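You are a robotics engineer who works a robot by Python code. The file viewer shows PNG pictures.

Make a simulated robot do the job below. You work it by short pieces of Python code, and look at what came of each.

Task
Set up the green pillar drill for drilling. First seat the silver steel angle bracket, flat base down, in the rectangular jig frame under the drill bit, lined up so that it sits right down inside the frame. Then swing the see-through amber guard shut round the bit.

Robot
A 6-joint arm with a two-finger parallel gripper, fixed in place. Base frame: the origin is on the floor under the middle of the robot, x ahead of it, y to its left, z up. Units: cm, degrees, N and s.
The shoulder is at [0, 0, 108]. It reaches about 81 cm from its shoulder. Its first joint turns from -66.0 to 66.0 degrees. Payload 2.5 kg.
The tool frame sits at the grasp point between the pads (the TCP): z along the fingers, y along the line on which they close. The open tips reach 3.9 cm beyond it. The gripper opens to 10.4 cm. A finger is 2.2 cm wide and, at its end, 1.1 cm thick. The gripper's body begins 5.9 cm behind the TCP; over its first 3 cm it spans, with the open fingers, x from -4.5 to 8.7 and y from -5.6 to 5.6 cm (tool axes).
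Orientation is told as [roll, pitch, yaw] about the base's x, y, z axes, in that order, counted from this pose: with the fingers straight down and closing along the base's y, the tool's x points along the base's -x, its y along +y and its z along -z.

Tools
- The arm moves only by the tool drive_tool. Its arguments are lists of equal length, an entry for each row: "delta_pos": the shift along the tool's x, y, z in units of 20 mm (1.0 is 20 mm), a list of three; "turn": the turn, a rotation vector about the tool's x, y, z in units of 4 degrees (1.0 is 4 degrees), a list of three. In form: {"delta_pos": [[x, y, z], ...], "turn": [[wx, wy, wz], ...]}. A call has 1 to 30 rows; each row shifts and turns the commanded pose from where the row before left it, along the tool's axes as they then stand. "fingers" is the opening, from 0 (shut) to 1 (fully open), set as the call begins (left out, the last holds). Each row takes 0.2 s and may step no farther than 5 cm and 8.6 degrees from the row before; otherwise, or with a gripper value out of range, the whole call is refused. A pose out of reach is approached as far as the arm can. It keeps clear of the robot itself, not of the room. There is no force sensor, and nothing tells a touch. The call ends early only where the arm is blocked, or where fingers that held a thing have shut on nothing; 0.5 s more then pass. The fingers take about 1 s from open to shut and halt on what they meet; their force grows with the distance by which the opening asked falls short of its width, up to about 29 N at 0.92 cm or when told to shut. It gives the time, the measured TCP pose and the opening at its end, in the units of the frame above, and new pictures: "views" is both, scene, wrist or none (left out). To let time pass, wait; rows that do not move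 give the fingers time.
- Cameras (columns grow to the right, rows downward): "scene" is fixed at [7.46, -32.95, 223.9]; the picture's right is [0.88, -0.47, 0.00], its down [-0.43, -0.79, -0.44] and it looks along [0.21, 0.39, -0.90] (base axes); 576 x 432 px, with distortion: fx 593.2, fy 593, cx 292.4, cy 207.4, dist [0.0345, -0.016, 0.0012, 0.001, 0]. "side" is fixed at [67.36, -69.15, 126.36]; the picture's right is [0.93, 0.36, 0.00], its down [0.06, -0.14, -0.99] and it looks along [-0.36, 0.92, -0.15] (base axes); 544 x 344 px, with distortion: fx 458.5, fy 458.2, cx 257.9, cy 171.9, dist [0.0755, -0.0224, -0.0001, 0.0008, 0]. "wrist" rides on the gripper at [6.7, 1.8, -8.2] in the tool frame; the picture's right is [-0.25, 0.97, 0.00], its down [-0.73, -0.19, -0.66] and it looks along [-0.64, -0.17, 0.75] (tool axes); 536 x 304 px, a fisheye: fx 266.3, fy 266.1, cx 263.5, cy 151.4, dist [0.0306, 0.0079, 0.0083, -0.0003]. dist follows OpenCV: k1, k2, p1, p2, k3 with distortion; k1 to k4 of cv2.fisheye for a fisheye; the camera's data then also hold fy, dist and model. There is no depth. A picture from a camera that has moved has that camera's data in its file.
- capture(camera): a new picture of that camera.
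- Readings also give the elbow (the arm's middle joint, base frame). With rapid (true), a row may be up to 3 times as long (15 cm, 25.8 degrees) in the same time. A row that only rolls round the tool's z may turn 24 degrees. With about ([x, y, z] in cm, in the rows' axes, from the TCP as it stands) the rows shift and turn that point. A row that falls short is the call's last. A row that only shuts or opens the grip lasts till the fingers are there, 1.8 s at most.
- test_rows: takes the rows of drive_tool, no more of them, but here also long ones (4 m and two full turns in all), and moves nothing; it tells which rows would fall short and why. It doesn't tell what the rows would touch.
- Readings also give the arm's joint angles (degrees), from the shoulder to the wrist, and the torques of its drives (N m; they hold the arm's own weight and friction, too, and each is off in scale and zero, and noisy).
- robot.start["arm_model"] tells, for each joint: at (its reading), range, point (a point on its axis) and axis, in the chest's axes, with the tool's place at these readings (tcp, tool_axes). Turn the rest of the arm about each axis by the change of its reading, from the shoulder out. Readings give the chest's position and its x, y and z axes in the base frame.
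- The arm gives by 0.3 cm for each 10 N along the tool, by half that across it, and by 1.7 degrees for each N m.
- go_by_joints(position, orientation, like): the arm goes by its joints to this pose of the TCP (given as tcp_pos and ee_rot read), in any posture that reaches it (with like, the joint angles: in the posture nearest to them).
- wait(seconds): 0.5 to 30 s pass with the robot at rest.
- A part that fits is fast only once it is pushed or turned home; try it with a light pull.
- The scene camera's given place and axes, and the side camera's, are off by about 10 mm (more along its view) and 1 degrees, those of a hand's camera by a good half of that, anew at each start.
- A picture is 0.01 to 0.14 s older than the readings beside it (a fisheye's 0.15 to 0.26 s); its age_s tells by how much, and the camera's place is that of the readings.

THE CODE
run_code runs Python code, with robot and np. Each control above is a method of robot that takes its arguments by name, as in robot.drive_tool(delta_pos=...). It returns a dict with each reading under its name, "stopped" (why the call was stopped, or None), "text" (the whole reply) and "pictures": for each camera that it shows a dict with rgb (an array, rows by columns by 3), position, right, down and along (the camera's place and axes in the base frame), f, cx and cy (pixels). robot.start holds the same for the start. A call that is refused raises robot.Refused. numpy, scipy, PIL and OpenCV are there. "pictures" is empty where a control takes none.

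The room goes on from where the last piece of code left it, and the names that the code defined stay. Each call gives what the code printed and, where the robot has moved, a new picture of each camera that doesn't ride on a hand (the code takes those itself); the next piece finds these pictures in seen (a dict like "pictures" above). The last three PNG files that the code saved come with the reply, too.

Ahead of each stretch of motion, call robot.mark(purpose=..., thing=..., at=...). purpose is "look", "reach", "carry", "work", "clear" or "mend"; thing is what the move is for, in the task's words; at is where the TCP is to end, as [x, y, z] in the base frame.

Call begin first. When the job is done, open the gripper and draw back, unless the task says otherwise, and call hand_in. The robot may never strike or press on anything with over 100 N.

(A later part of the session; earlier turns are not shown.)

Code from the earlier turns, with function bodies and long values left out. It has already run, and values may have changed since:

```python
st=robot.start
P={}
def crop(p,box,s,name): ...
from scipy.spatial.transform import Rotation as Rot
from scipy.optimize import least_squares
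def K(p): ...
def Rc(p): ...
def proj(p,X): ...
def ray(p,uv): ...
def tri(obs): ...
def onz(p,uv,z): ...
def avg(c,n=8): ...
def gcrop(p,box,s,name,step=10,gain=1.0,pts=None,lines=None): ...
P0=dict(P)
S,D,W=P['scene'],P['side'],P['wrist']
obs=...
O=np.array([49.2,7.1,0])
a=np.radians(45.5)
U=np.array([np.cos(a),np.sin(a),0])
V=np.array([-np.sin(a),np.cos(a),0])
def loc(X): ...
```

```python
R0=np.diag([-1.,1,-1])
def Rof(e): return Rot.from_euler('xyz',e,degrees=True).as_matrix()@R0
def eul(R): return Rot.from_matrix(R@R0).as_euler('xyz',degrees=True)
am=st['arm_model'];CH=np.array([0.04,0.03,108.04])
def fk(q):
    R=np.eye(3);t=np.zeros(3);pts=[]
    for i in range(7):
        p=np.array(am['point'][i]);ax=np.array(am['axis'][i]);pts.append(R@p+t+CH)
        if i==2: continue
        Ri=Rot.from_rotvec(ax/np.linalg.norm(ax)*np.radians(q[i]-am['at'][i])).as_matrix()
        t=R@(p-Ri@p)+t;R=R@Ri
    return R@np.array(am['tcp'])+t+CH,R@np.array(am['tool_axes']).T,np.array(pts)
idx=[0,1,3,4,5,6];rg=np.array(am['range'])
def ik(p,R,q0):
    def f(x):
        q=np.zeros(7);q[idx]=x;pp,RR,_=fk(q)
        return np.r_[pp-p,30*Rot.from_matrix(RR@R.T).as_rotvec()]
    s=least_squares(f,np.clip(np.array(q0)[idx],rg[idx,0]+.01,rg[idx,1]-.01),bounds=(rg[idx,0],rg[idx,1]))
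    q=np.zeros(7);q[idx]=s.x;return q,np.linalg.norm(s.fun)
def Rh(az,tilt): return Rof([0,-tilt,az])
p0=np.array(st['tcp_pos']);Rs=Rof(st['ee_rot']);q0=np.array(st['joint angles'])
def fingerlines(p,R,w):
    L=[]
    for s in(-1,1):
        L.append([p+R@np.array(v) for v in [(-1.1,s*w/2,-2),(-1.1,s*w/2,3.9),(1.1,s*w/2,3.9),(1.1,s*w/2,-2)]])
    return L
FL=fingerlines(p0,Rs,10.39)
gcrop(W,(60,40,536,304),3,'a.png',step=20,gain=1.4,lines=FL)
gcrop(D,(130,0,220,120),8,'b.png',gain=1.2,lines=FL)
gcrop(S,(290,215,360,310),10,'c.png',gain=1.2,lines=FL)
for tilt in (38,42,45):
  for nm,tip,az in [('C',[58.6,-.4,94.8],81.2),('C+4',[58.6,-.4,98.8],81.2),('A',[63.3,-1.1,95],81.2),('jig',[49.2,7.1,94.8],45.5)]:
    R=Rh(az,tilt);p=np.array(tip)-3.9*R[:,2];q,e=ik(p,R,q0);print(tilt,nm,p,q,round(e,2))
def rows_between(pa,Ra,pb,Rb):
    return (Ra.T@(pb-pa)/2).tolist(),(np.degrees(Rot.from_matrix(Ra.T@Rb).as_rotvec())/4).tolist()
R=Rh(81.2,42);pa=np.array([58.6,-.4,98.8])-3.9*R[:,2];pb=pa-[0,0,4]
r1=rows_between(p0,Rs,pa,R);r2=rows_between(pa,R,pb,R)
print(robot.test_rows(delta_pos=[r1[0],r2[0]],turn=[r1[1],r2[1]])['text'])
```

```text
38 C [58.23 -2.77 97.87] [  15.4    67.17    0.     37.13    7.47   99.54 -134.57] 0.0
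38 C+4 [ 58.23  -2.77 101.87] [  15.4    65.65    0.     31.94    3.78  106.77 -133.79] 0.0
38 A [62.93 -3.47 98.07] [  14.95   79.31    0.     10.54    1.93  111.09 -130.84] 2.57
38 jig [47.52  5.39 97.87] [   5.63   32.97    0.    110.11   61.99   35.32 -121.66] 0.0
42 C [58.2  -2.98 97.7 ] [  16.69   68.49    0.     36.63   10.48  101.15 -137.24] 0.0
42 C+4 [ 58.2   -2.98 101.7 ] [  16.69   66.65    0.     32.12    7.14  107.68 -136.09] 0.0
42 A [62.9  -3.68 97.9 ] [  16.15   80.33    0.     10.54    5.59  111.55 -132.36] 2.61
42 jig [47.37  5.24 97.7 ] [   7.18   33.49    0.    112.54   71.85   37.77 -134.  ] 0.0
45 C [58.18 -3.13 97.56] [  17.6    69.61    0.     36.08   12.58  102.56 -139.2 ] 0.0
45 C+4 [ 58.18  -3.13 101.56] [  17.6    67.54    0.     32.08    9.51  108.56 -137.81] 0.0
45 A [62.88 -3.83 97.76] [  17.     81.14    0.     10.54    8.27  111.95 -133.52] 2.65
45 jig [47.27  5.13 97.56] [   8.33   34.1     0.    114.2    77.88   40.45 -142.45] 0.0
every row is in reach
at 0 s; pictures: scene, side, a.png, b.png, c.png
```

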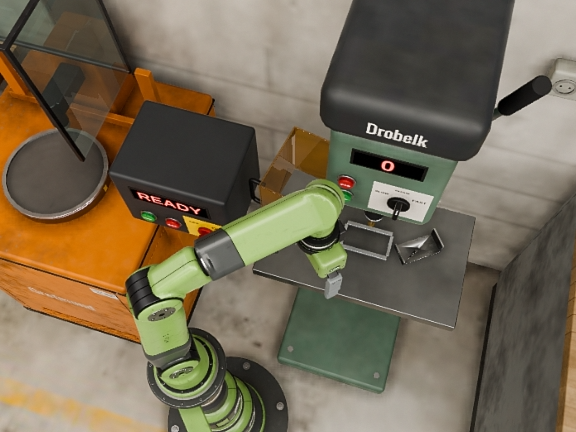

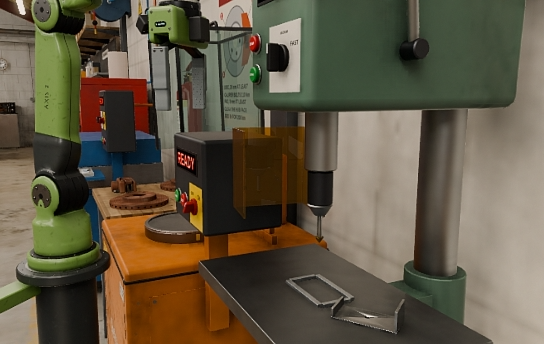

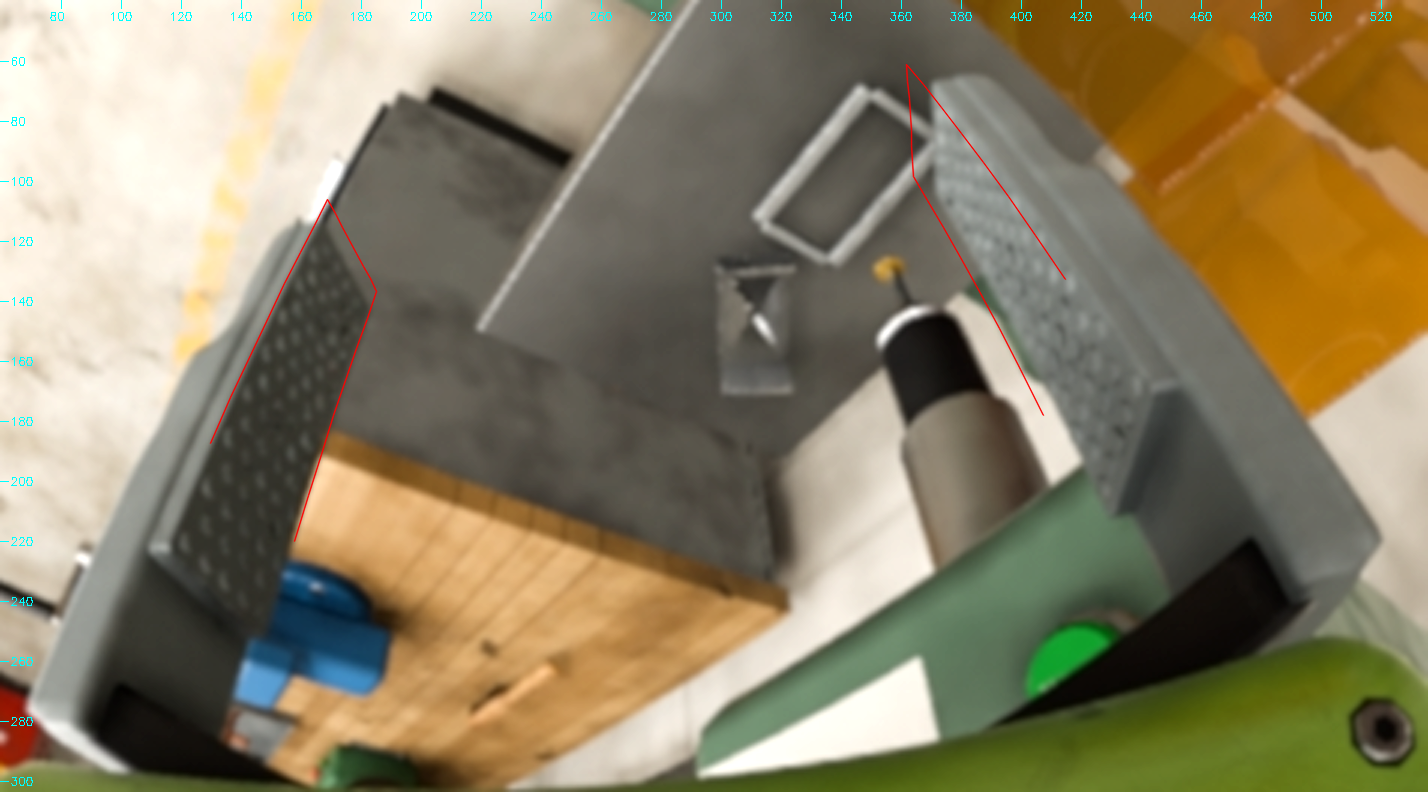

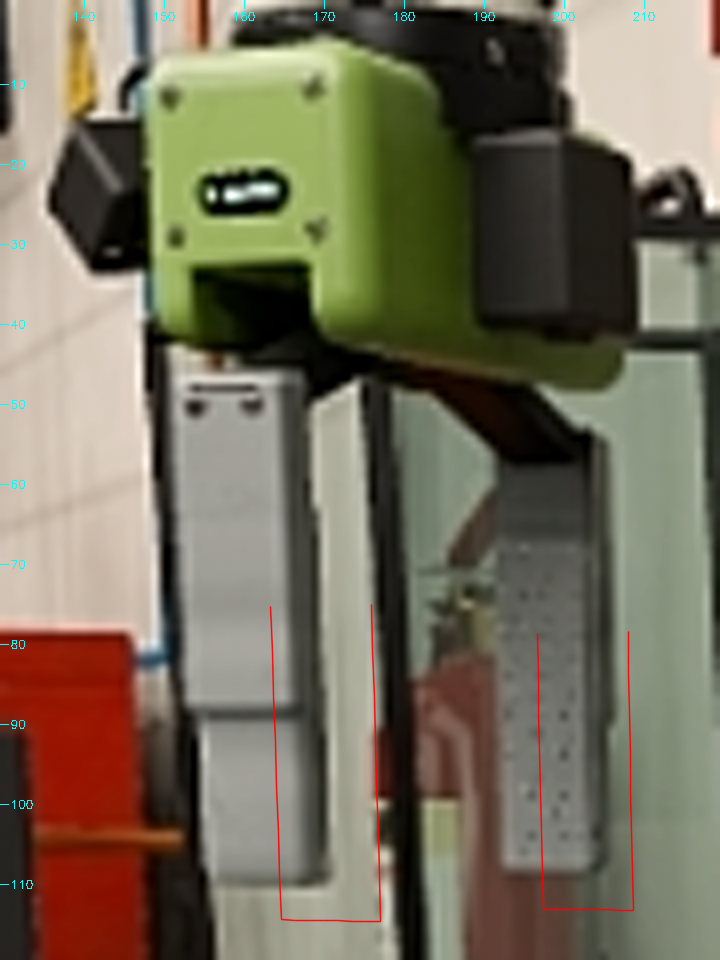

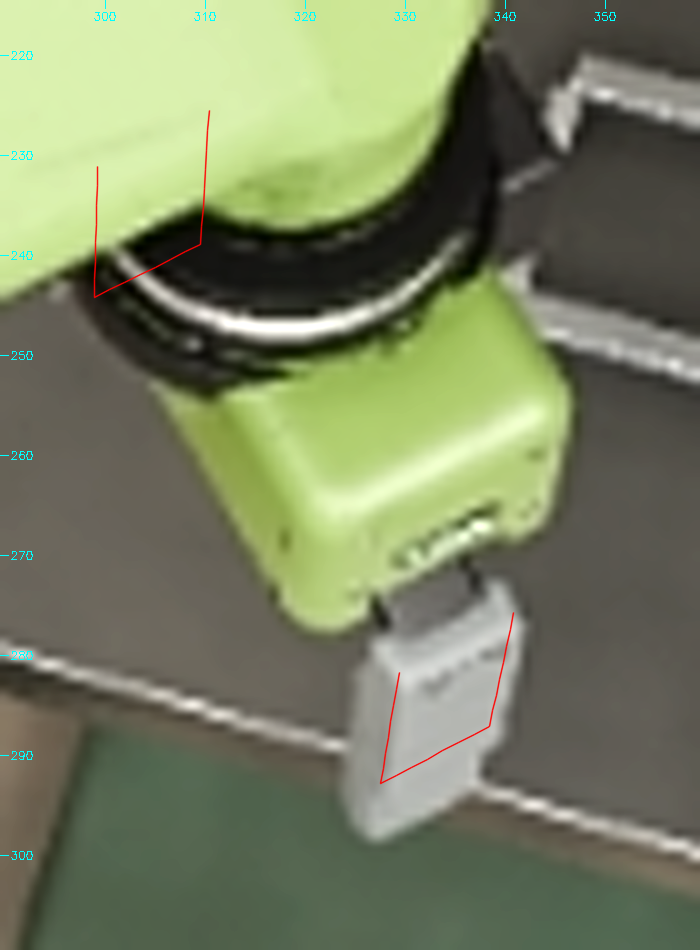

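```python
def corr(p,c):
    q=dict(p);R=Rc(p);R2=Rot.from_rotvec(np.radians(c[3:])).as_matrix().T@R
    q['position']=p['position']+c[:3]@R;q['right'],q['down'],q['along']=R2;return q
def rz(d): return Rot.from_euler('z',d,degrees=True).as_matrix()
par=dict(zt=92.9,bx=58.6,by=-.4,ba=81.2,bl=4.75,bw=2.4,ht=3.6,hs=1.9,jx=49.2,jy=7.1,ja=45.5,ju=3.5,jv=5.4,jh=.8)
free={}
OB=[]
def Bp(m,u,v,z): return np.array([m['bx'],m['by'],m['zt']])+rz(m['ba'])@np.array([u,v,z])
def Jp(m,u,v,z): return np.array([m['jx'],m['jy'],m['zt']])+rz(m['ja'])@np.array([u,v,z])
fn={'tall_far':lambda m:Bp(m,m['bw'],-m['bl'],m['ht']),'tall_near':lambda m:Bp(m,-m['bw'],-m['bl'],m['ht']),
'short_far':lambda m:Bp(m,m['bw'],m['bl'],m['hs']),'short_near':lambda m:Bp(m,-m['bw'],m['bl'],m['hs']),
'jig_fr':lambda m:Jp(m,-m['ju'],-m['jv'],m['jh']),'jig_br':lambda m:Jp(m,m['ju'],-m['jv'],m['jh']),
'jig_fl':lambda m:Jp(m,-m['ju'],m['jv'],m['jh']),'jig_bl':lambda m:Jp(m,m['ju'],m['jv'],m['jh']),
'tab_fl':lambda m:Jp(m,m['tu'],m['tv'],0),'tab_fr':lambda m:Jp(m,m['tu'],-m['tv'],0),'bit':lambda m:Jp(m,0,0,m['bh']),
'lab_tl':lambda m:Jp(m,m['lu'],m['lv1'],m['lz1']),'lab_tr':lambda m:Jp(m,m['lu'],m['lv0'],m['lz1']),
'lab_bl':lambda m:Jp(m,m['lu'],m['lv1'],m['lz0']),'lab_br':lambda m:Jp(m,m['lu'],m['lv0'],m['lz0'])}
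par.update(tu=-14.6,tv=23.7,bh=10,lu=-9.1,lv1=1.9,lv0=-8.1,lz1=45,lz0=35)
nm={id(S):'scene',id(D):'side',id(W):'wrist'}
def addfree(k,X):
    for i in range(3): par[k+str(i)]=X[i]
    fn[k]=lambda m,k=k:np.array([m[k+str(i)] for i in range(3)])
for k,o in obs.items():
    if k not in fn: addfree(k,tri(o)[0])
    for p,uv in o: OB.append((nm[id(p)],p,fn[k],np.array(uv),.6 if k[:3] not in('tab','red','kno','g_e') else 1.2,k))
def addtool(cam,p,pos,R,v,uv,s=.7):
    X=pos+R@np.array(v);OB.append((cam,p,lambda m,X=X:X,np.array(uv),s,'tool'))
addtool('wrist',W,p0,Rs,(1.1,5.2,3.9),(370,67),1.5);addtool('wrist',W,p0,Rs,(-1.1,5.2,3.9),(371.3,104),1.5)
addtool('wrist',W,p0,Rs,(1.1,-5.2,3.9),(165,112.5),1.5);addtool('wrist',W,p0,Rs,(-1.1,-5.2,3.9),(183,142.5),1.5)
addtool('side',D,p0,Rs,(1.1,5.2,3.9),(192.3,108.3));addtool('side',D,p0,Rs,(-1.1,-5.2,3.9),(170.3,109.8));addtool('side',D,p0,Rs,(1.1,-6.3,3.9),(154.7,109.8))
addtool('scene',S,p0,Rs,(1.1,-6.3,3.9),(326.5,299),1);addtool('scene',S,p0,Rs,(-1.1,-6.3,3.9),(337.3,293.5),1)
CC={c:np.zeros(6) for c in('scene','side','wrist')}
def BA(show=True,pri=None):
    ks=list(par);cs=list(CC)
    x0=np.r_[np.concatenate([CC[c] for c in cs]),[par[k] for k in ks]]
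    sg=np.array([.6,.6,1.,.6,.6,.6])
    def f(x):
        m=dict(zip(ks,x[18:]));cache={};r=[]
        for cam,p,g,uv,s,k in OB:
            if id(p) not in cache: i=cs.index(cam);cache[id(p)]=corr(p,x[6*i:6*i+6])
            r+=list((proj(cache[id(p)],g(m))[0]-uv)/s)
        pr=[(m[k]-v)/s for k,(v,s) in (pri or {}).items()]
        return np.r_[r,x[:6]/sg,x[6:12]/sg,x[12:18]/(sg*.6),pr]
    s=least_squares(f,x0,loss='soft_l1',f_scale=2)
    sd=np.sqrt(np.diag(np.linalg.pinv(s.jac.T@s.jac)))
    for i,c in enumerate(cs): CC[c]=s.x[6*i:6*i+6];print(c,CC[c],sd[6*i:6*i+6])
    par.update(zip(ks,s.x[18:]))
    print(', '.join(f'{k}={par[k]:.2f}({d:.2f})' for k,d in zip(ks,sd[18:])))
    for i,o in enumerate(OB):
        e=s.fun[2*i:2*i+2]
        if np.abs(e).max()>1.8: print('res',o[0],o[5],o[3],e*o[4])
BA()
gcrop(W,(140,95,200,160),12,'a.png',gain=1.8,lines=None,pts=proj(corr(W,CC['wrist']),np.vstack(FL)))
gcrop(W,(355,55,415,120),12,'b.png',gain=1.4,pts=proj(corr(W,CC['wrist']),np.vstack(FL)))
gcrop(S,(95,85,275,250),5,'c.png',gain=1.8)
```

```text
scene [ 0.81 -0.04  0.44  0.02 -0.09 -0.4 ] [0.42 0.4  0.76 0.2  0.21 0.28]
side [-0.01  0.12 -0.18 -0.53  0.68  0.16] [0.38 0.33 0.59 0.25 0.28 0.19]
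wrist [-0.12 -0.49  0.67 -0.2   0.1  -0.2 ] [0.08 0.07 0.1  0.23 0.25 0.24]
zt=91.76(0.41), bx=59.49(0.26), by=-0.24(0.19), ba=81.19(0.55), bl=4.80(0.05), bw=2.44(0.05), ht=3.77(0.32), hs=2.01(0.31), jx=50.04(0.21), jy=7.32(0.19), ja=45.34(0.33), ju=3.63(0.05), jv=5.48(0.06), jh=0.83(0.30), tu=-14.66(0.20), tv=23.73(0.27), bh=10.01(0.32), lu=-9.07(0.17), lv1=1.78(0.18), lv0=-8.25(0.18), lz1=45.39(0.48), lz0=35.29(0.42), g_top_free0=28.54(0.17), g_top_free1=18.88(0.26), g_top_free2=119.91(0.18), g_top_h0=41.11(0.23), g_top_h1=27.72(0.33), g_top_h2=120.02(0.21), g_bot_h0=41.28(0.23), g_bot_h1=27.69(0.35), g_bot_h2=102.95(0.30), g_edge_top0=34.69(0.17), g_edge_top1=10.36(0.19), g_edge_top2=119.83(0.20), g_edge_bot0=34.56(0.19), g_edge_bot1=10.52(0.24), g_edge_bot2=102.93(0.31), red0=38.50(0.20), red1=4.59(0.25), red2=135.13(0.21), knobtip0=44.04(0.20), knobtip1=-3.32(0.24), knobtip2=134.18(0.19)
res wrist tall_near [300.5 169.7] [0.69 1.15]
at 0 s; pictures: a.png, b.png, c.png
```

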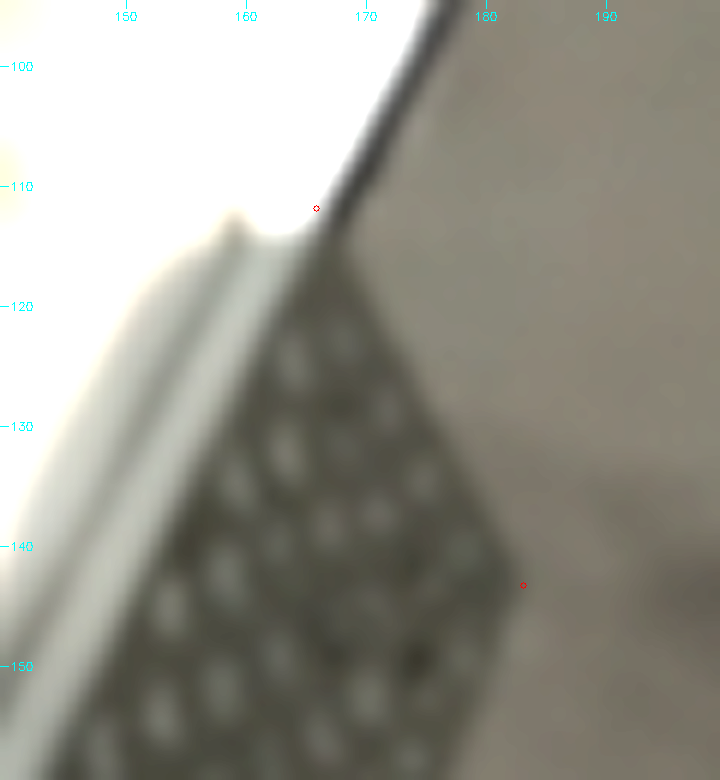

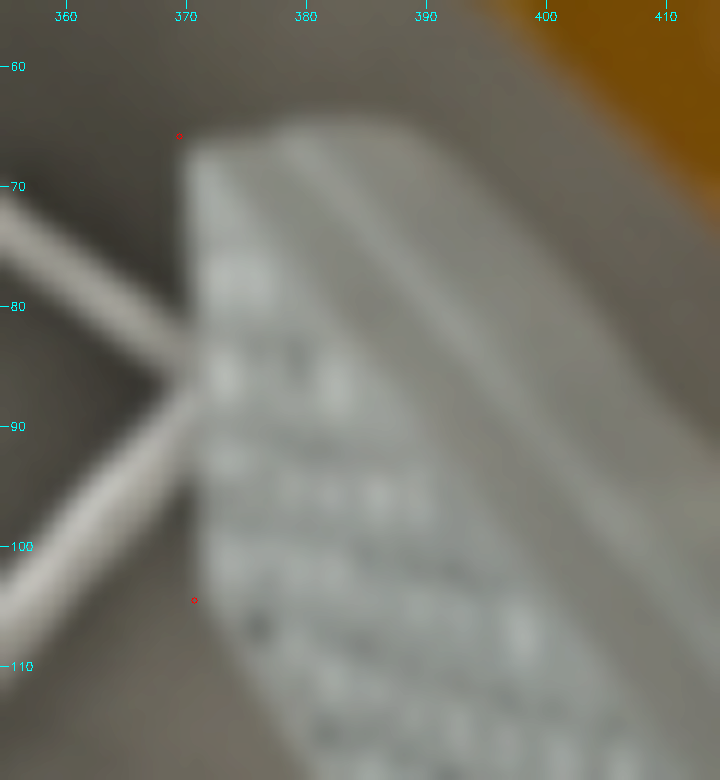

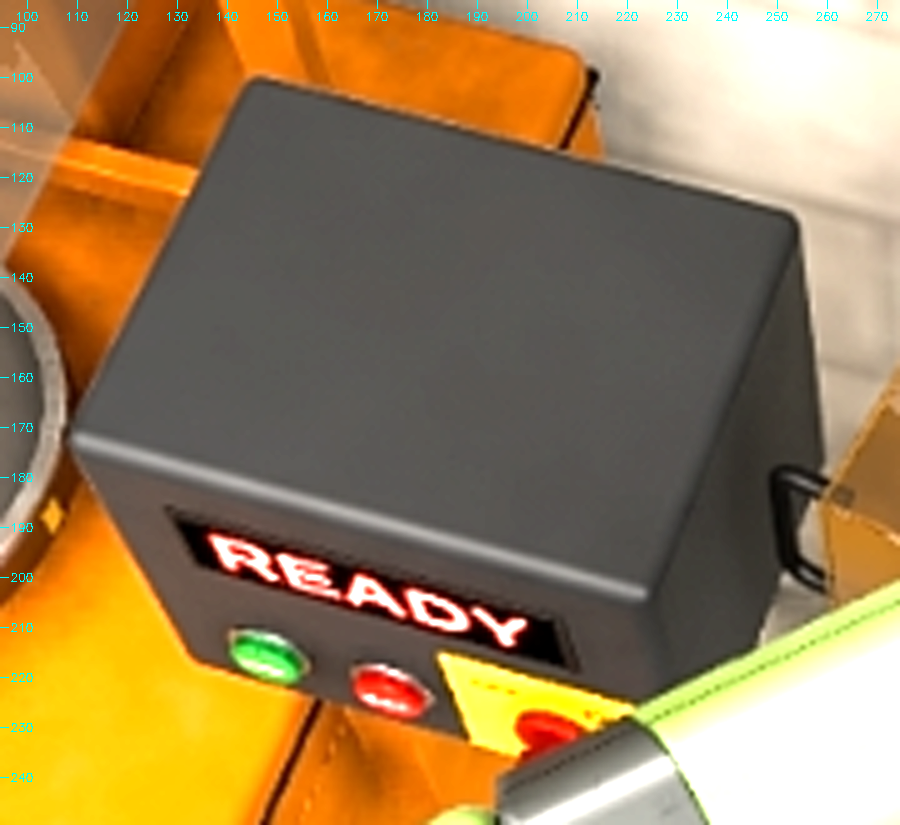

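```python
OB=[o for o in OB if o[5]!='tool']
par['tz']=3.2
def addtool(cam,p,pos,R,v,uv,s=.7):
    OB.append((cam,p,lambda m,v=v,pos=pos,R=R:pos+R@np.array([v[0],v[1],m['tz']]),np.array(uv),s,'tool'))
addtool('wrist',W,p0,Rs,(1.05,5.2),(369.8,66.7),1);addtool('wrist',W,p0,Rs,(-1.05,5.2),(371.3,104),1)
addtool('wrist',W,p0,Rs,(1.05,-5.2),(166.7,112.5),1);addtool('wrist',W,p0,Rs,(-1.05,-5.2),(183.2,142),1)
addtool('side',D,p0,Rs,(1.1,5.2),(192.3,108.3));addtool('side',D,p0,Rs,(-1.1,-5.2),(170.3,109.8));addtool('side',D,p0,Rs,(1.1,-6.3),(154.7,109.8))
addtool('scene',S,p0,Rs,(1.1,-6.3),(326.5,299),1);addtool('scene',S,p0,Rs,(-1.1,-6.3),(337.3,293.5),1)
BA()
Sc,Dc=corr(S,CC['scene']),corr(D,CC['side'])
def loc(X):
    X=np.array(X,float);return (X-[par['jx'],par['jy'],0])@rz(par['ja'])
for k,o in {'box_fr_top':[(Sc,(224.5,202.5)),(Dc,(205,140))],'box_br_top':[(Sc,(254.5,126.5)),(Dc,(282,136.5))],'box_fl_top':[(Sc,(107.5,171.5)),(Dc,(173.5,133))]}.items():
    X,e=tri(o);print(k,X,e,loc(X))
for z in(148,150,152):print('cover',loc(onz(Sc,(400,146),z)),loc(onz(Sc,(460,160),z)))
```

```text
scene [ 0.84 -0.17  0.22  0.07 -0.09 -0.37] [0.42 0.41 0.76 0.2  0.21 0.27]
side [-0.02 -0.32 -0.06 -0.39  0.67  0.14] [0.37 0.43 0.58 0.26 0.28 0.2 ]
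wrist [-0.14 -0.09  0.19 -0.22  0.09 -0.2 ] [0.07 0.25 0.29 0.23 0.25 0.21]
zt=92.52(0.63), bx=59.40(0.26), by=-0.27(0.19), ba=81.18(0.54), bl=4.78(0.05), bw=2.44(0.05), ht=3.71(0.32), hs=1.96(0.31), jx=49.98(0.21), jy=7.27(0.19), ja=45.33(0.32), ju=3.62(0.05), jv=5.47(0.06), jh=0.79(0.30), tu=-14.62(0.20), tv=23.64(0.27), bh=9.94(0.32), lu=-9.05(0.17), lv1=1.76(0.18), lv0=-8.25(0.18), lz1=45.18(0.49), lz0=35.11(0.43), g_top_free0=28.55(0.17), g_top_free1=18.77(0.27), g_top_free2=120.57(0.46), g_top_h0=41.08(0.22), g_top_h1=27.57(0.34), g_top_h2=120.70(0.48), g_bot_h0=41.26(0.23), g_bot_h1=27.55(0.35), g_bot_h2=103.70(0.55), g_edge_top0=34.67(0.17), g_edge_top1=10.33(0.18), g_edge_top2=120.47(0.45), g_edge_bot0=34.54(0.18), g_edge_bot1=10.48(0.23), g_edge_bot2=103.62(0.54), red0=38.47(0.20), red1=4.53(0.25), red2=135.71(0.43), knobtip0=44.00(0.20), knobtip1=-3.36(0.24), knobtip2=134.74(0.41), tz=3.30(0.38)
box_fr_top [ 21.4   19.94 117.69] [array([ 0.4, -0.6]), array([-0.6,  0.2])] [-11.08  29.23 117.69]
box_br_top [ 34.71  33.28 117.8 ] [array([ 0.3, -0.5]), array([-0.5,  0.2])] [  7.76  29.14 117.8 ]
box_fl_top [  3.18  37.58 117.53] [array([-0.,  0.]), array([0., 0.])] [-11.35  54.59 117.53]
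cover [ -8.12  -0.73 148.  ] [ -7.96  -9.69 148.  ]
cover [ -9.44  -0.68 150.  ] [ -9.28  -9.4  150.  ]
cover [-10.75  -0.62 152.  ] [-10.6   -9.11 152.  ]
at 0 s; pictures: none, as the robot has not moved
```

```python
from scipy.spatial.transform import Slerp
def boxpts(x,y,z,n=(3,3,3)):
    return np.array(np.meshgrid(np.linspace(*x,n[0]),np.linspace(*y,n[1]),np.linspace(*z,n[2]))).reshape(3,-1).T
def handpts(w,tz=3.5):
    d={}
    for s,n in((1,'f+'),(-1,'f-')):
        d[n]=np.vstack([boxpts((-1.1,1.1),(s*w/2,s*(w/2+1.1)),(tz-3.7,tz),(4,2,8)),boxpts((-1.2,1.2),(s*w/2,s*(w/2+1.6)),(-7.5,tz-3.7),(4,2,12))])
    d['body']=boxpts((-2.4,2.4),(-8.3,8.3),(-14.5,-8.2),(4,18,7))
    d['bump']=boxpts((-5.3,-2.4),(-2,2),(-13,-8),(3,5,5))
    d['cam']=boxpts((4.5,8.7),(-.5,4),(-11.5,-5.9),(4,5,5))
    return d
def sbox(X,lo,hi):
    lo=np.array(lo);hi=np.array(hi);q=np.abs(X-(lo+hi)/2)-(hi-lo)/2
    return np.linalg.norm(np.maximum(q,0),axis=1)+np.minimum(q.max(1),0)
def scyl(X,c,r,z0,z1):
    q=np.c_[np.hypot(X[:,0]-c[0],X[:,1]-c[1])-r,np.abs(X[:,2]-(z0+z1)/2)-(z1-z0)/2]
    return np.linalg.norm(np.maximum(q,0),axis=1)+np.minimum(q.max(1),0)
G=dict(hu=5.5,hv=7.55,d=7.7,w=7.6,z0=103.6,z1=120.6,open=100.8)
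def env(Xb,gang):
    X=loc(Xb);zt=par['zt']
    H=np.array([G['hu'],G['hv'],0]);Xg=(X-H)@rz(gang).T+H
    d,w=G['d'],G['w']
    return {'table':sbox(X,(-14.6,-23.7,zt-3),(13.4,23.7,zt)),'head':sbox(X,(-9.1,-10.2,124.5),(28,10.2,150)),
    'knob':np.minimum(sbox(X,(-12,-5.3,129),(-9,-1,135.5)),sbox(X,(-10.3,4.5,129),(-9,8.2,138))),'cover':sbox(X,(-10.5,-11.3,147),(30,11.3,160)),
    'spindle':np.minimum.reduce([scyl(X,(0,0),2.8,114.3,125),scyl(X,(0,0),2.15,106.8,115),scyl(X,(0,0),.75,101.7,107)]),
    'guard':np.minimum.reduce([sbox(Xg,(-d-.2,-w,G['z0']),(-d+.2,w,G['z1'])),sbox(Xg,(-d,w-.2,G['z0']),(5.5,w+.2,G['z1'])),sbox(Xg,(-d,-w-.2,G['z0']),(-d+10.6,-w+.2,G['z1']))]),
    'ready':sbox(X,(-11.3,29.1,96),(7.9,54.7,117.8)),'estop':sbox(X,(-15,30,97),(-11,54,108))}
def clear(p,R,q,w,gang,tz=3.5):
    out={}
    _,_,J=fk(q)
    parts={k:(p+v@R.T,0) for k,v in handpts(w,tz).items()}
    parts['wrist']=(np.linspace(p-R[:,2]*16,J[5],4),5.);parts['fore']=(np.linspace(J[4],J[5],8),5.);parts['elb']=(np.linspace(J[3],J[4],3),5.5);parts['upper']=(np.linspace(J[1],J[3],8),5.5)
    for k,(X,r) in parts.items():
        for e,dv in env(X,gang).items():
            m=dv.min()-r
            if e not in out or m<out[e][0]: out[e]=(round(float(m),1),k)
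    return out
cur=dict(p=p0.copy(),R=Rs.copy(),q=q0.copy(),w=10.39)
def sample(f,vmax=3.5,wmax=6.5,nmin=3,ease=True):
    ss=np.linspace(0,1,201);ps=[f(s) for s in ss]
    c=[max(np.linalg.norm(b[0]-a[0])/vmax,np.degrees(Rot.from_matrix(a[1].T@b[1]).magnitude())/wmax,1e-9) for a,b in zip(ps[:-1],ps[1:])]
    c=np.r_[0,np.cumsum(c)];n=max(nmin,int(np.ceil(c[-1]+(2 if ease else 0))))
    v=np.array([min(1,(i+1)/3,(n-i)/3) if ease else 1 for i in range(n)]);t=np.cumsum(v)/v.sum()
    return [f(s) for s in np.interp(t*c[-1],c,ss)]
def torows(path,p=None,R=None):
    p=cur['p'] if p is None else p;R=cur['R'] if R is None else R;dp=[];tn=[]
    for a,b in path:
        d,t=rows_between(p,R,a,b);dp.append(d);tn.append(t);p,R=a,b
    return dp,tn
def check(path,w=10.4,gang=None,tz=3.5,thr=4,test=True):
    q=cur['q']
    for i,(p,R) in enumerate(path):
        q,e=ik(p,R,q);g=G['open'] if gang is None else gang[i]
        c=clear(p,R,q,w,g,tz);print(i,p,np.round(q).astype(int),round(e,2),{k:v for k,v in c.items() if v[0]<thr})
    if test:
        dp,tn=torows(path);print(robot.test_rows(delta_pos=dp,turn=tn)['text'])
def go(path,fingers=None):
    dp,tn=torows(path);kw={} if fingers is None else dict(fingers=fingers)
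    r=robot.drive_tool(delta_pos=dp,turn=tn,**kw)
    cur.update(p=path[-1][0].copy(),R=path[-1][1].copy(),q=np.array(r['joint angles']),w=r['width'],pm=np.array(r['tcp_pos']),Rm=Rof(r['ee_rot']))
    print(r['text']);print('stopped',r['stopped'],'err',cur['pm']-cur['p'],np.degrees(Rot.from_matrix(cur['Rm']@cur['R'].T).as_rotvec()))
    return r
def bez(pts,s):
    pts=[np.array(p,float) for p in pts]
    while len(pts)>1: pts=[a*(1-s)+b*s for a,b in zip(pts[:-1],pts[1:])]
    return pts[0]
def slerp(Ra,Rb,s): return Ra@Rot.from_rotvec(Rot.from_matrix(Ra.T@Rb).as_rotvec()*np.clip(s,0,1)).as_matrix()
Rg=Rh(81.2,40);pre=np.array([57.3,-3.6,100.8])-3.4*Rg[:,2]
path=sample(lambda s:(bez([p0,[34,-10,119],[50,-13,108],pre],s),slerp(Rs,Rg,s)))
check(path,thr=6)
for tl in(36,40,44):
    R=Rh(45.3,tl);p=np.array([50,7.3,95.5])-3.4*R[:,2];q,e=ik(p,R,[7,33,0,112,72,38,-134]);print(tl,q,clear(p,R,q,10,100.8))
```

```text
0 [ 29.46  -3.09 127.59] [  7   1   0  79 -42 123 -51] 0.0 {'head': (5.6, 'body'), 'knob': (5.5, 'body')}
1 [ 30.3   -4.09 126.24] [  9   1   0  82 -37 117 -54] 0.0 {'knob': (5.6, 'body')}
2 [ 31.81  -5.47 124.2 ] [ 13   3   0  85 -30 109 -59] 0.0 {'knob': (5.9, 'body')}
3 [ 33.58  -6.68 122.14] [ 16   5   0  87 -23 102 -65] 0.0 {'knob': (5.6, 'bump')}
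4 [ 35.55  -7.72 120.08] [ 19   8   0  87 -18  97 -72] 0.0 {'knob': (5.0, 'bump')}
5 [ 37.68  -8.57 118.04] [ 21  12   0  87 -12  92 -79] 0.0 {'knob': (4.9, 'bump')}
6 [ 39.93  -9.22 116.03] [ 22  17   0  85  -8  90 -86] 0.0 {'knob': (4.9, 'bump')}
7 [ 42.26  -9.67 114.08] [ 23  22   0  82  -4  88 -94] 0.0 {'knob': (5.0, 'bump')}
8 [ 44.62  -9.88 112.2 ] [  23   27    0   79   -1   88 -101] 0.0 {'head': (5.8, 'bump'), 'knob': (5.7, 'bump')}
9 [ 46.96  -9.86 110.41] [  23   33    0   74    2   89 -108] 0.0 {'head': (5.5, 'bump')}
10 [ 49.25  -9.59 108.72] [  23   39    0   68    4   91 -115] 0.0 {'head': (5.5, 'bump')}
11 [ 51.44  -9.06 107.16] [  22   45    0   61    5   94 -121] 0.0 {'head': (5.8, 'bump')}
12 [ 53.49  -8.25 105.74] [  22   51    0   54    5   99 -128] 0.0 {}
13 [ 55.34  -7.16 104.48] [  20   57    0   44    5  104 -133] 0.0 {}
14 [ 56.45  -6.26 103.74] [  20   62    0   37    4  109 -137] 0.0 {}
15 [ 56.97  -5.76 103.4 ] [  19   64    0   32    3  111 -139] 0.0 {}
every row is in reach
36 [   4.09   33.62    0.    106.29   53.96   34.89 -111.65] {'table': (2.3, 'f-'), 'head': (4.1, 'fore'), 'knob': (5.2, 'fore'), 'cover': (15.3, 'elb'), 'spindle': (0.2, 'bump'), 'guard': (4.6, 'body'), 'ready': (17.7, 'upper'), 'estop': (17.6, 'upper')}
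40 [   5.57   33.87    0.    108.9    64.97   36.19 -124.32] {'table': (2.2, 'f-'), 'head': (5.3, 'fore'), 'knob': (6.2, 'fore'), 'cover': (15.8, 'elb'), 'spindle': (1.1, 'bump'), 'guard': (4.6, 'body'), 'ready': (17.9, 'upper'), 'estop': (17.7, 'upper')}
44 [   7.02   34.45    0.    111.26   74.3    38.93 -136.19] {'table': (2.1, 'f+'), 'head': (6.6, 'fore'), 'knob': (7.2, 'fore'), 'cover': (16.2, 'elb'), 'spindle': (1.9, 'bump'), 'guard': (4.6, 'body'), 'ready': (18.2, 'upper'), 'estop': (17.7, 'upper')}
at 0 s; pictures: scene, side
```

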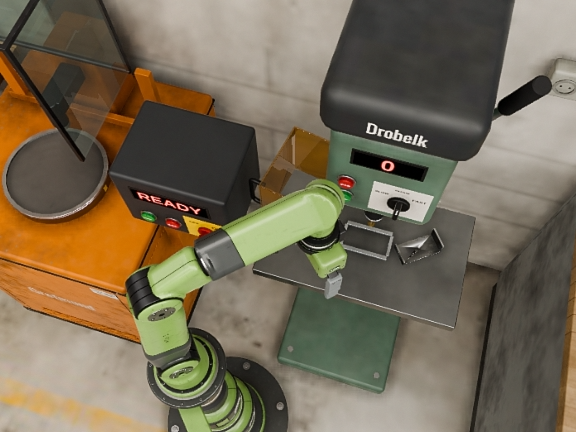

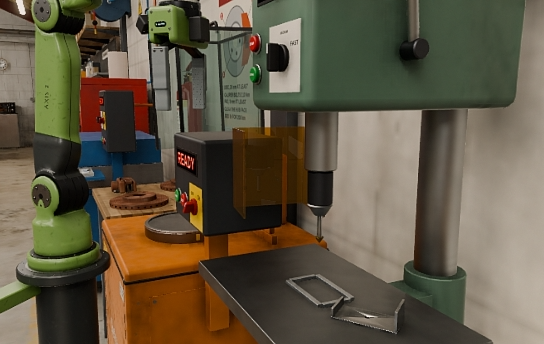

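```python
Rg=Rh(81.2,45);pre=np.array([57.6,-3.2,99.8])-3.4*Rg[:,2]
path=sample(lambda s:(bez([p0,[34,-10,119],[50,-13,107],pre],s),slerp(Rs,Rg,s)))
ext=[(np.array([59.5,-.6,97.5])-3.4*Rg[:,2],Rg),(np.array([59.5,-.1,94.3])-3.4*Rg[:,2],Rg)]
dp,tn=torows(path+ext);t=robot.test_rows(delta_pos=dp,turn=tn)['text'];print(t)
if t.startswith('every'):
    robot.mark(purpose='reach',thing='silver steel angle bracket',at=pre.tolist())
    go(path,1.0)
    P1={c:avg(c) for c in CC};P1['pose']=(cur['pm'],cur['Rm'],cur['w'])
    gcrop(P1['wrist'],(0,0,536,304),2,'a.png',step=20,gain=1.4)
```

```text
every row is in reach
clock: 3.6
tcp_pos: [57.05, -5.32, 102.11]
ee_rot: [-0.2, -45.2, 81.5]
width: 10.39
joint angles: [20.0, 66.4, 0.0, 33.4, 8.2, 110.8, -141.0]
joint torques: [0.68, -14.86, 0.16, -4.49, 0.9, 0.55, -0.03]
elbow: [29.34, -10.61, 118.64]
joints allow a turn about the tool's z of: [310.0, -30.0]
chest position: [0.04, 0.03, 108.04]
chest axes: [[1.0, 0.0, 0.0], [0.0, 1.0, 0.0], [0.0, 0.0, 1.0]]
stopped None err [-0.18  0.26 -0.09] [ 0.18 -0.17  0.16]
at 4 s; pictures: scene, side, a.png
```

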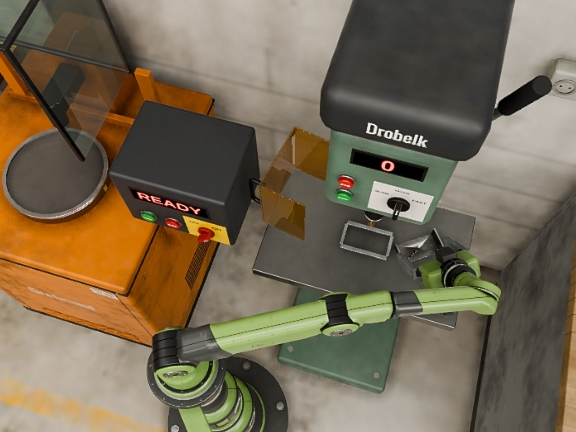

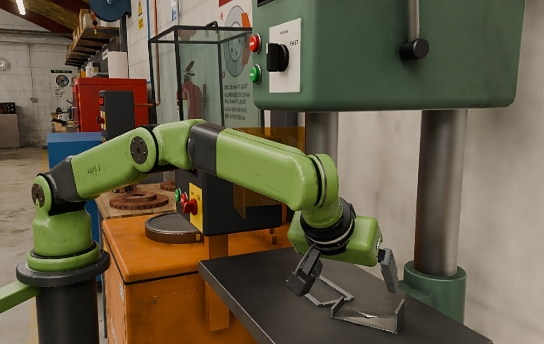

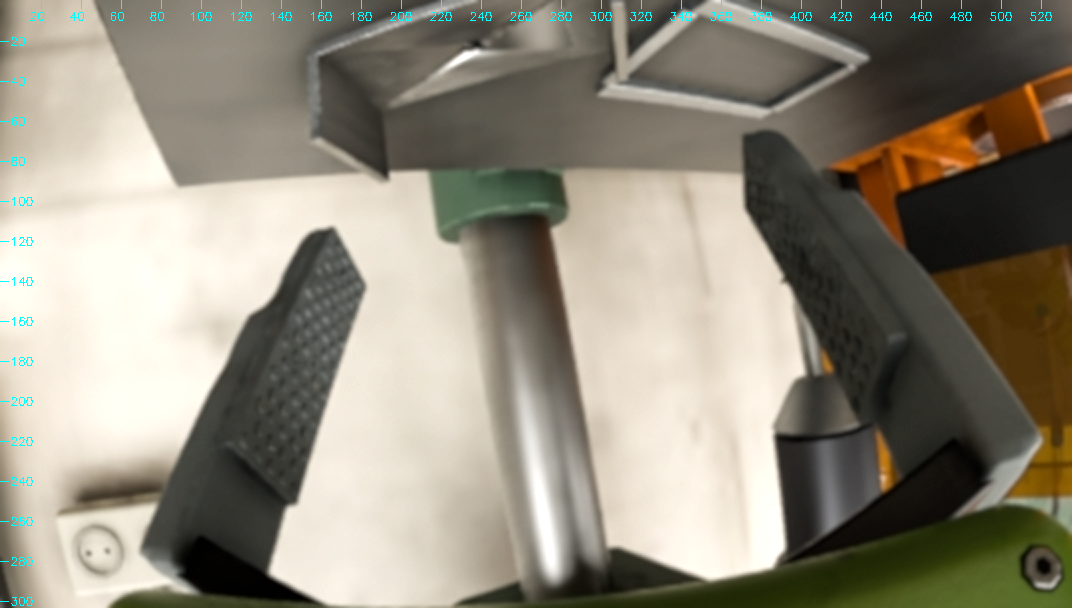

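```python
def blines(m,f=Bp):
    t=m.get('bt',.3)/2;w=m['bw'];l=m['bl'];L=[]
    for v,h in((-l,m['ht']),(l,m['hs'])):
        for dv in(-t,t): L.append([f(m,-w,v+dv,0),f(m,-w,v+dv,h),f(m,w,v+dv,h),f(m,w,v+dv,0)])
    L.append([f(m,-w,-l-t,0),f(m,-w,l+t,0)]);return L
def jlines(m):
    u,v,h=m['ju'],m['jv'],m['jh'];return [[Jp(m,a*u,b*v,h) for a,b in((1,1),(1,-1),(-1,-1),(-1,1),(1,1))]]
def flines(pose):
    p,R,w=pose;tz=par['tz']
    return [[p+R@np.array(v) for v in [(-1.05,s*w/2,-2),(-1.05,s*w/2,tz),(1.05,s*w/2,tz),(1.05,s*w/2,-2)]] for s in(-1,1)]
def C(PP,c): return corr(PP[c],CC[c])
L=blines(par)+jlines(par)+flines(P1['pose'])
gcrop(C(P1,'wrist'),(140,0,260,100),9,'a.png',gain=1.5,lines=L)
gcrop(C(P1,'wrist'),(285,0,445,75),9,'b.png',gain=1.5,lines=L)
gcrop(C(P1,'side'),(275,235,415,340),9,'c.png',gain=1.8,lines=L)
```

```text
at 4 s; pictures: a.png, b.png, c.png
```

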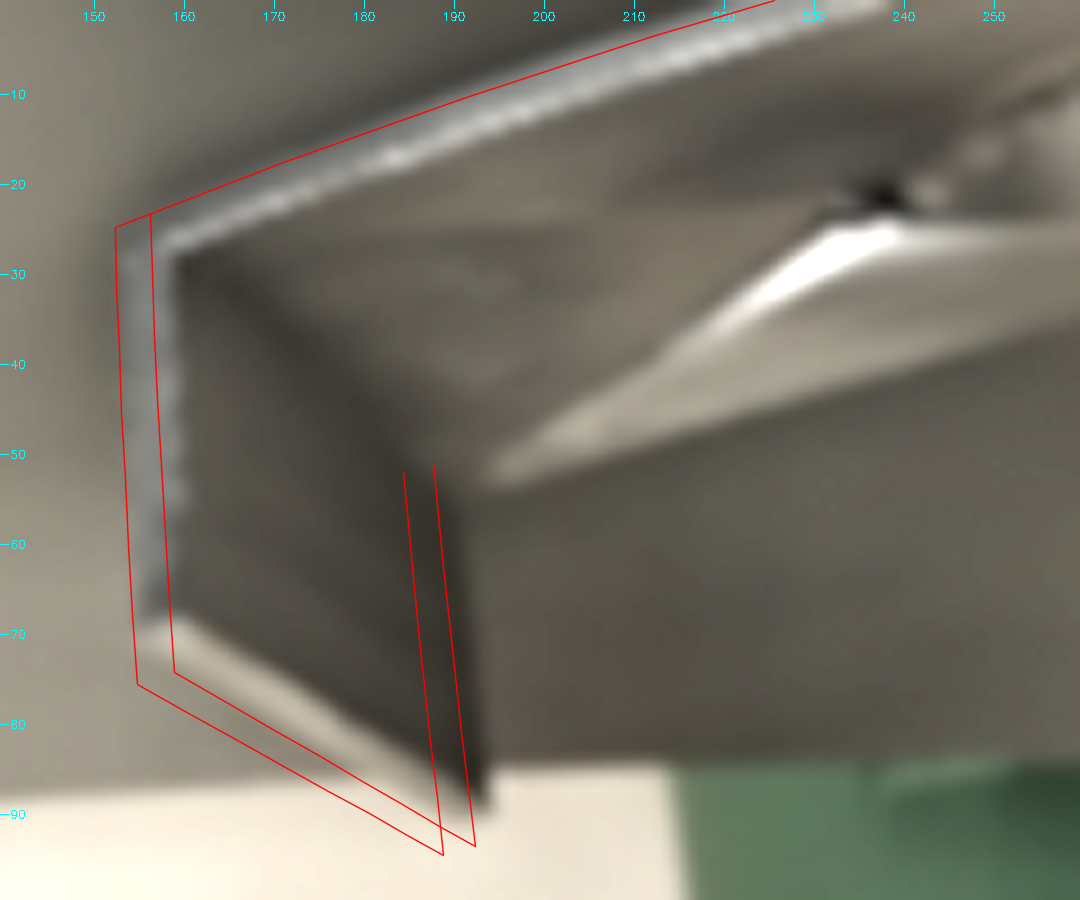

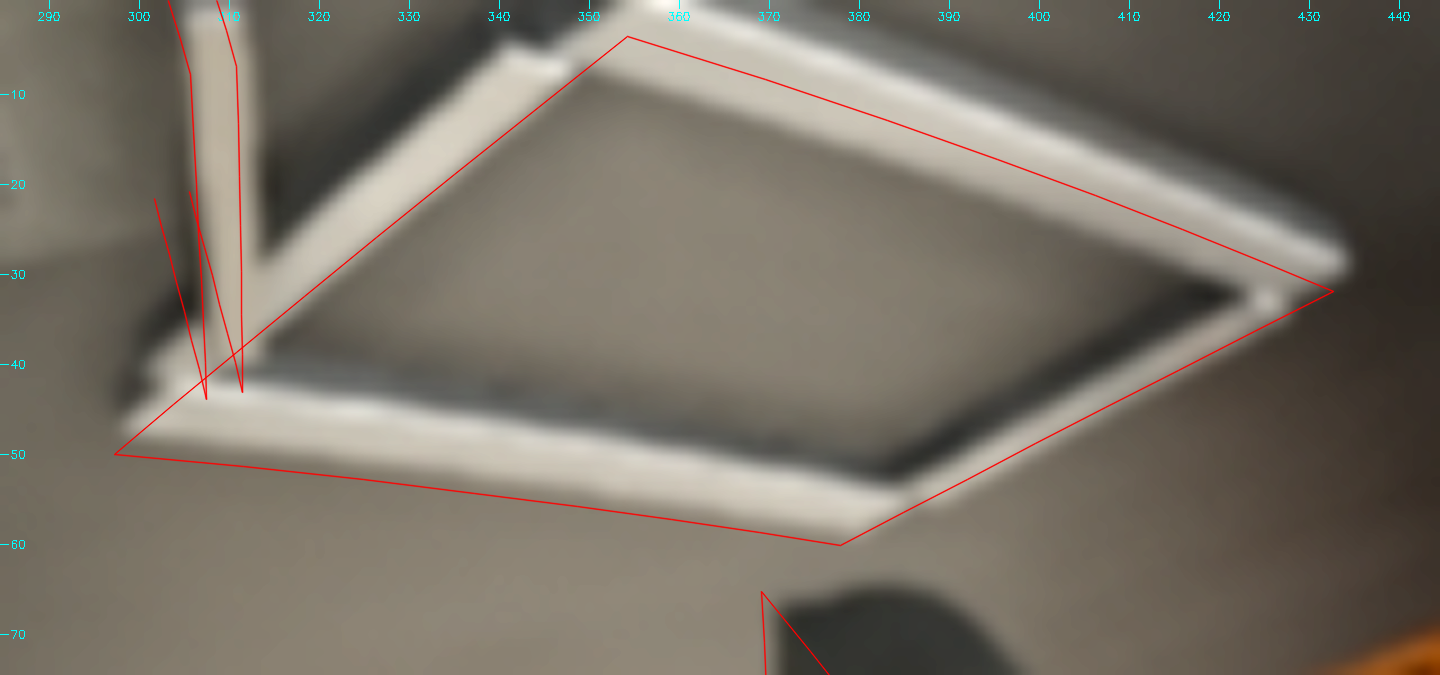

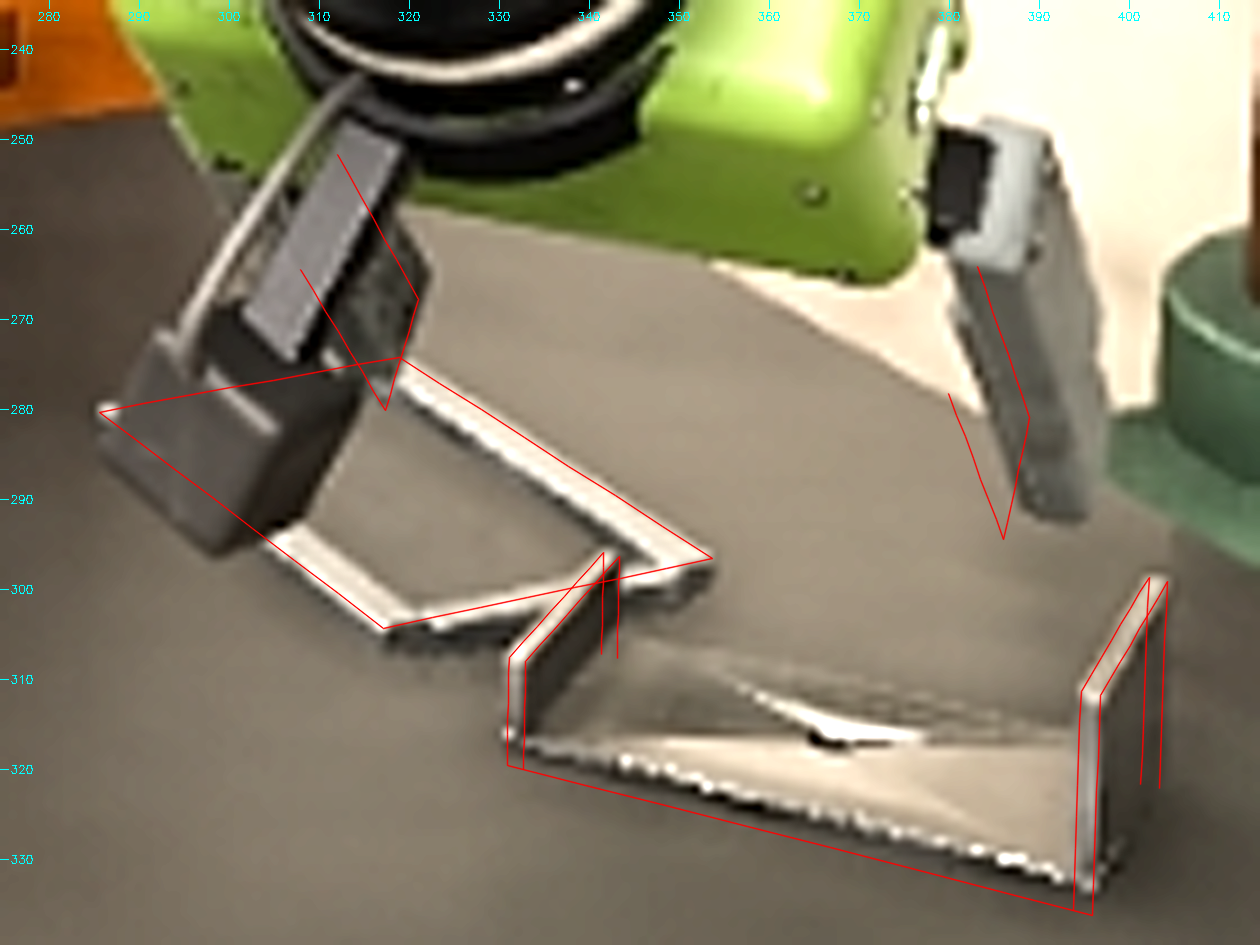

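```python
par.update(bt=.3,iu=2.75,iv=5.1)
fn.update({'tall_near0':lambda m:Bp(m,-m['bw'],-m['bl'],0),'short_near0':lambda m:Bp(m,-m['bw'],m['bl'],0),
'tall_near_in':lambda m:Bp(m,-m['bw'],-m['bl']+m['bt']/2,m['bt']),'tall_far_in':lambda m:Bp(m,m['bw'],-m['bl']+m['bt']/2,m['bt']),
'in_fr':lambda m:Jp(m,-m['iu'],-m['iv'],m['jh']),'in_br':lambda m:Jp(m,m['iu'],-m['iv'],m['jh']),
'in_fl':lambda m:Jp(m,-m['iu'],m['iv'],m['jh']),'in_bl':lambda m:Jp(m,m['iu'],m['iv'],m['jh']),'in_bl0':lambda m:Jp(m,m['iu'],m['iv'],0),
'hole':lambda m:Bp(m,0,0,m['bt'])})
def add(PP,c,d,s=.6):
    for k,uv in d.items(): OB.append((c,PP[c],fn[k],np.array(uv,float),s,k))
add(P1,'wrist',dict(tall_near=(157.3,70.5),tall_far=(192,90.5),tall_near0=(155.5,24.5),tall_near_in=(158.5,27.5),tall_far_in=(190.5,54.5),short_near=(308.3,2),short_far=(310.5,39.5),
 jig_br=(298.3,47.5),jig_bl=(379,59),jig_fl=(434.5,28),in_bl=(386,54),in_fl=(423,32),in_fr=(349,7.3),in_bl0=(383,49.5)),.8)
add(P1,'side',dict(tall_near0=(395.5,333.8),short_near0=(331.5,317.5)),.8)
add(P0,'side',dict(in_fl=(291.5,280.3),in_bl=(314.5,276.3),in_fr=(321,302.8)),.8)
pm,Rm,_=P1['pose']
addtool('side',P1['side'],pm,Rm,(1.1,-5.2),(387.3,292));addtool('side',P1['side'],pm,Rm,(1.1,-6.3),(395,293));addtool('side',P1['side'],pm,Rm,(-1.1,5.2),(322.5,265))
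BA(pri={'bt':(.33,.05)})
print('fk',fk(cur['q'])[0],eul(fk(cur['q'])[1]),cur['p'])
L=blines(par)+jlines(par)+flines(P1['pose'])
gcrop(C(P1,'wrist'),(140,0,445,150),4,'a.png',gain=1.5,lines=L)
gcrop(C(P1,'scene'),(330,210,460,290),9,'b.png',gain=1.5,lines=L)
gcrop(C(P1,'scene'),(235,115,345,250),7,'c.png',gain=1.8)
```

```text
scene [ 1.17 -0.39  0.54 -0.13 -0.27 -0.38] [0.35 0.38 0.52 0.17 0.16 0.24]
side [ 0.04  0.1  -0.08 -0.33  0.57  0.41] [0.31 0.31 0.17 0.2  0.22 0.14]
wrist [-0.12 -0.18  0.35  0.1  -0.04 -0.23] [0.06 0.12 0.13 0.12 0.18 0.15]
zt=92.41(0.12), bx=59.27(0.04), by=-0.25(0.13), ba=81.72(0.39), bl=4.77(0.03), bw=2.43(0.03), ht=3.38(0.05), hs=1.64(0.06), jx=49.81(0.04), jy=7.24(0.11), ja=45.39(0.28), ju=3.64(0.04), jv=5.47(0.04), jh=0.47(0.06), tu=-14.70(0.15), tv=23.53(0.18), bh=9.68(0.12), lu=-8.87(0.11), lv1=1.68(0.15), lv0=-8.32(0.15), lz1=44.96(0.13), lz0=34.86(0.11), g_top_free0=28.49(0.15), g_top_free1=18.75(0.20), g_top_free2=120.28(0.21), g_top_h0=41.01(0.16), g_top_h1=27.57(0.24), g_top_h2=120.33(0.20), g_bot_h0=41.11(0.15), g_bot_h1=27.52(0.24), g_bot_h2=103.32(0.22), g_edge_top0=34.64(0.15), g_edge_top1=10.34(0.16), g_edge_top2=120.18(0.23), g_edge_bot0=34.42(0.15), g_edge_bot1=10.48(0.19), g_edge_bot2=103.29(0.28), red0=38.49(0.18), red1=4.55(0.24), red2=135.40(0.24), knobtip0=44.02(0.17), knobtip1=-3.32(0.23), knobtip2=134.41(0.23), tz=3.55(0.17), bt=0.35(0.04), iu=2.57(0.05), iv=5.14(0.07)
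res wrist tall_near [300.5 169.7] [1.28 1.15]
res wrist in_bl [386.  54.] [-1.46 -0.37]
fk [ 57.19  -5.32 102.16] [ -0.25 -45.22  81.55] [ 57.23  -5.58 102.2 ]
at 4 s; pictures: a.png, b.png, c.png
```

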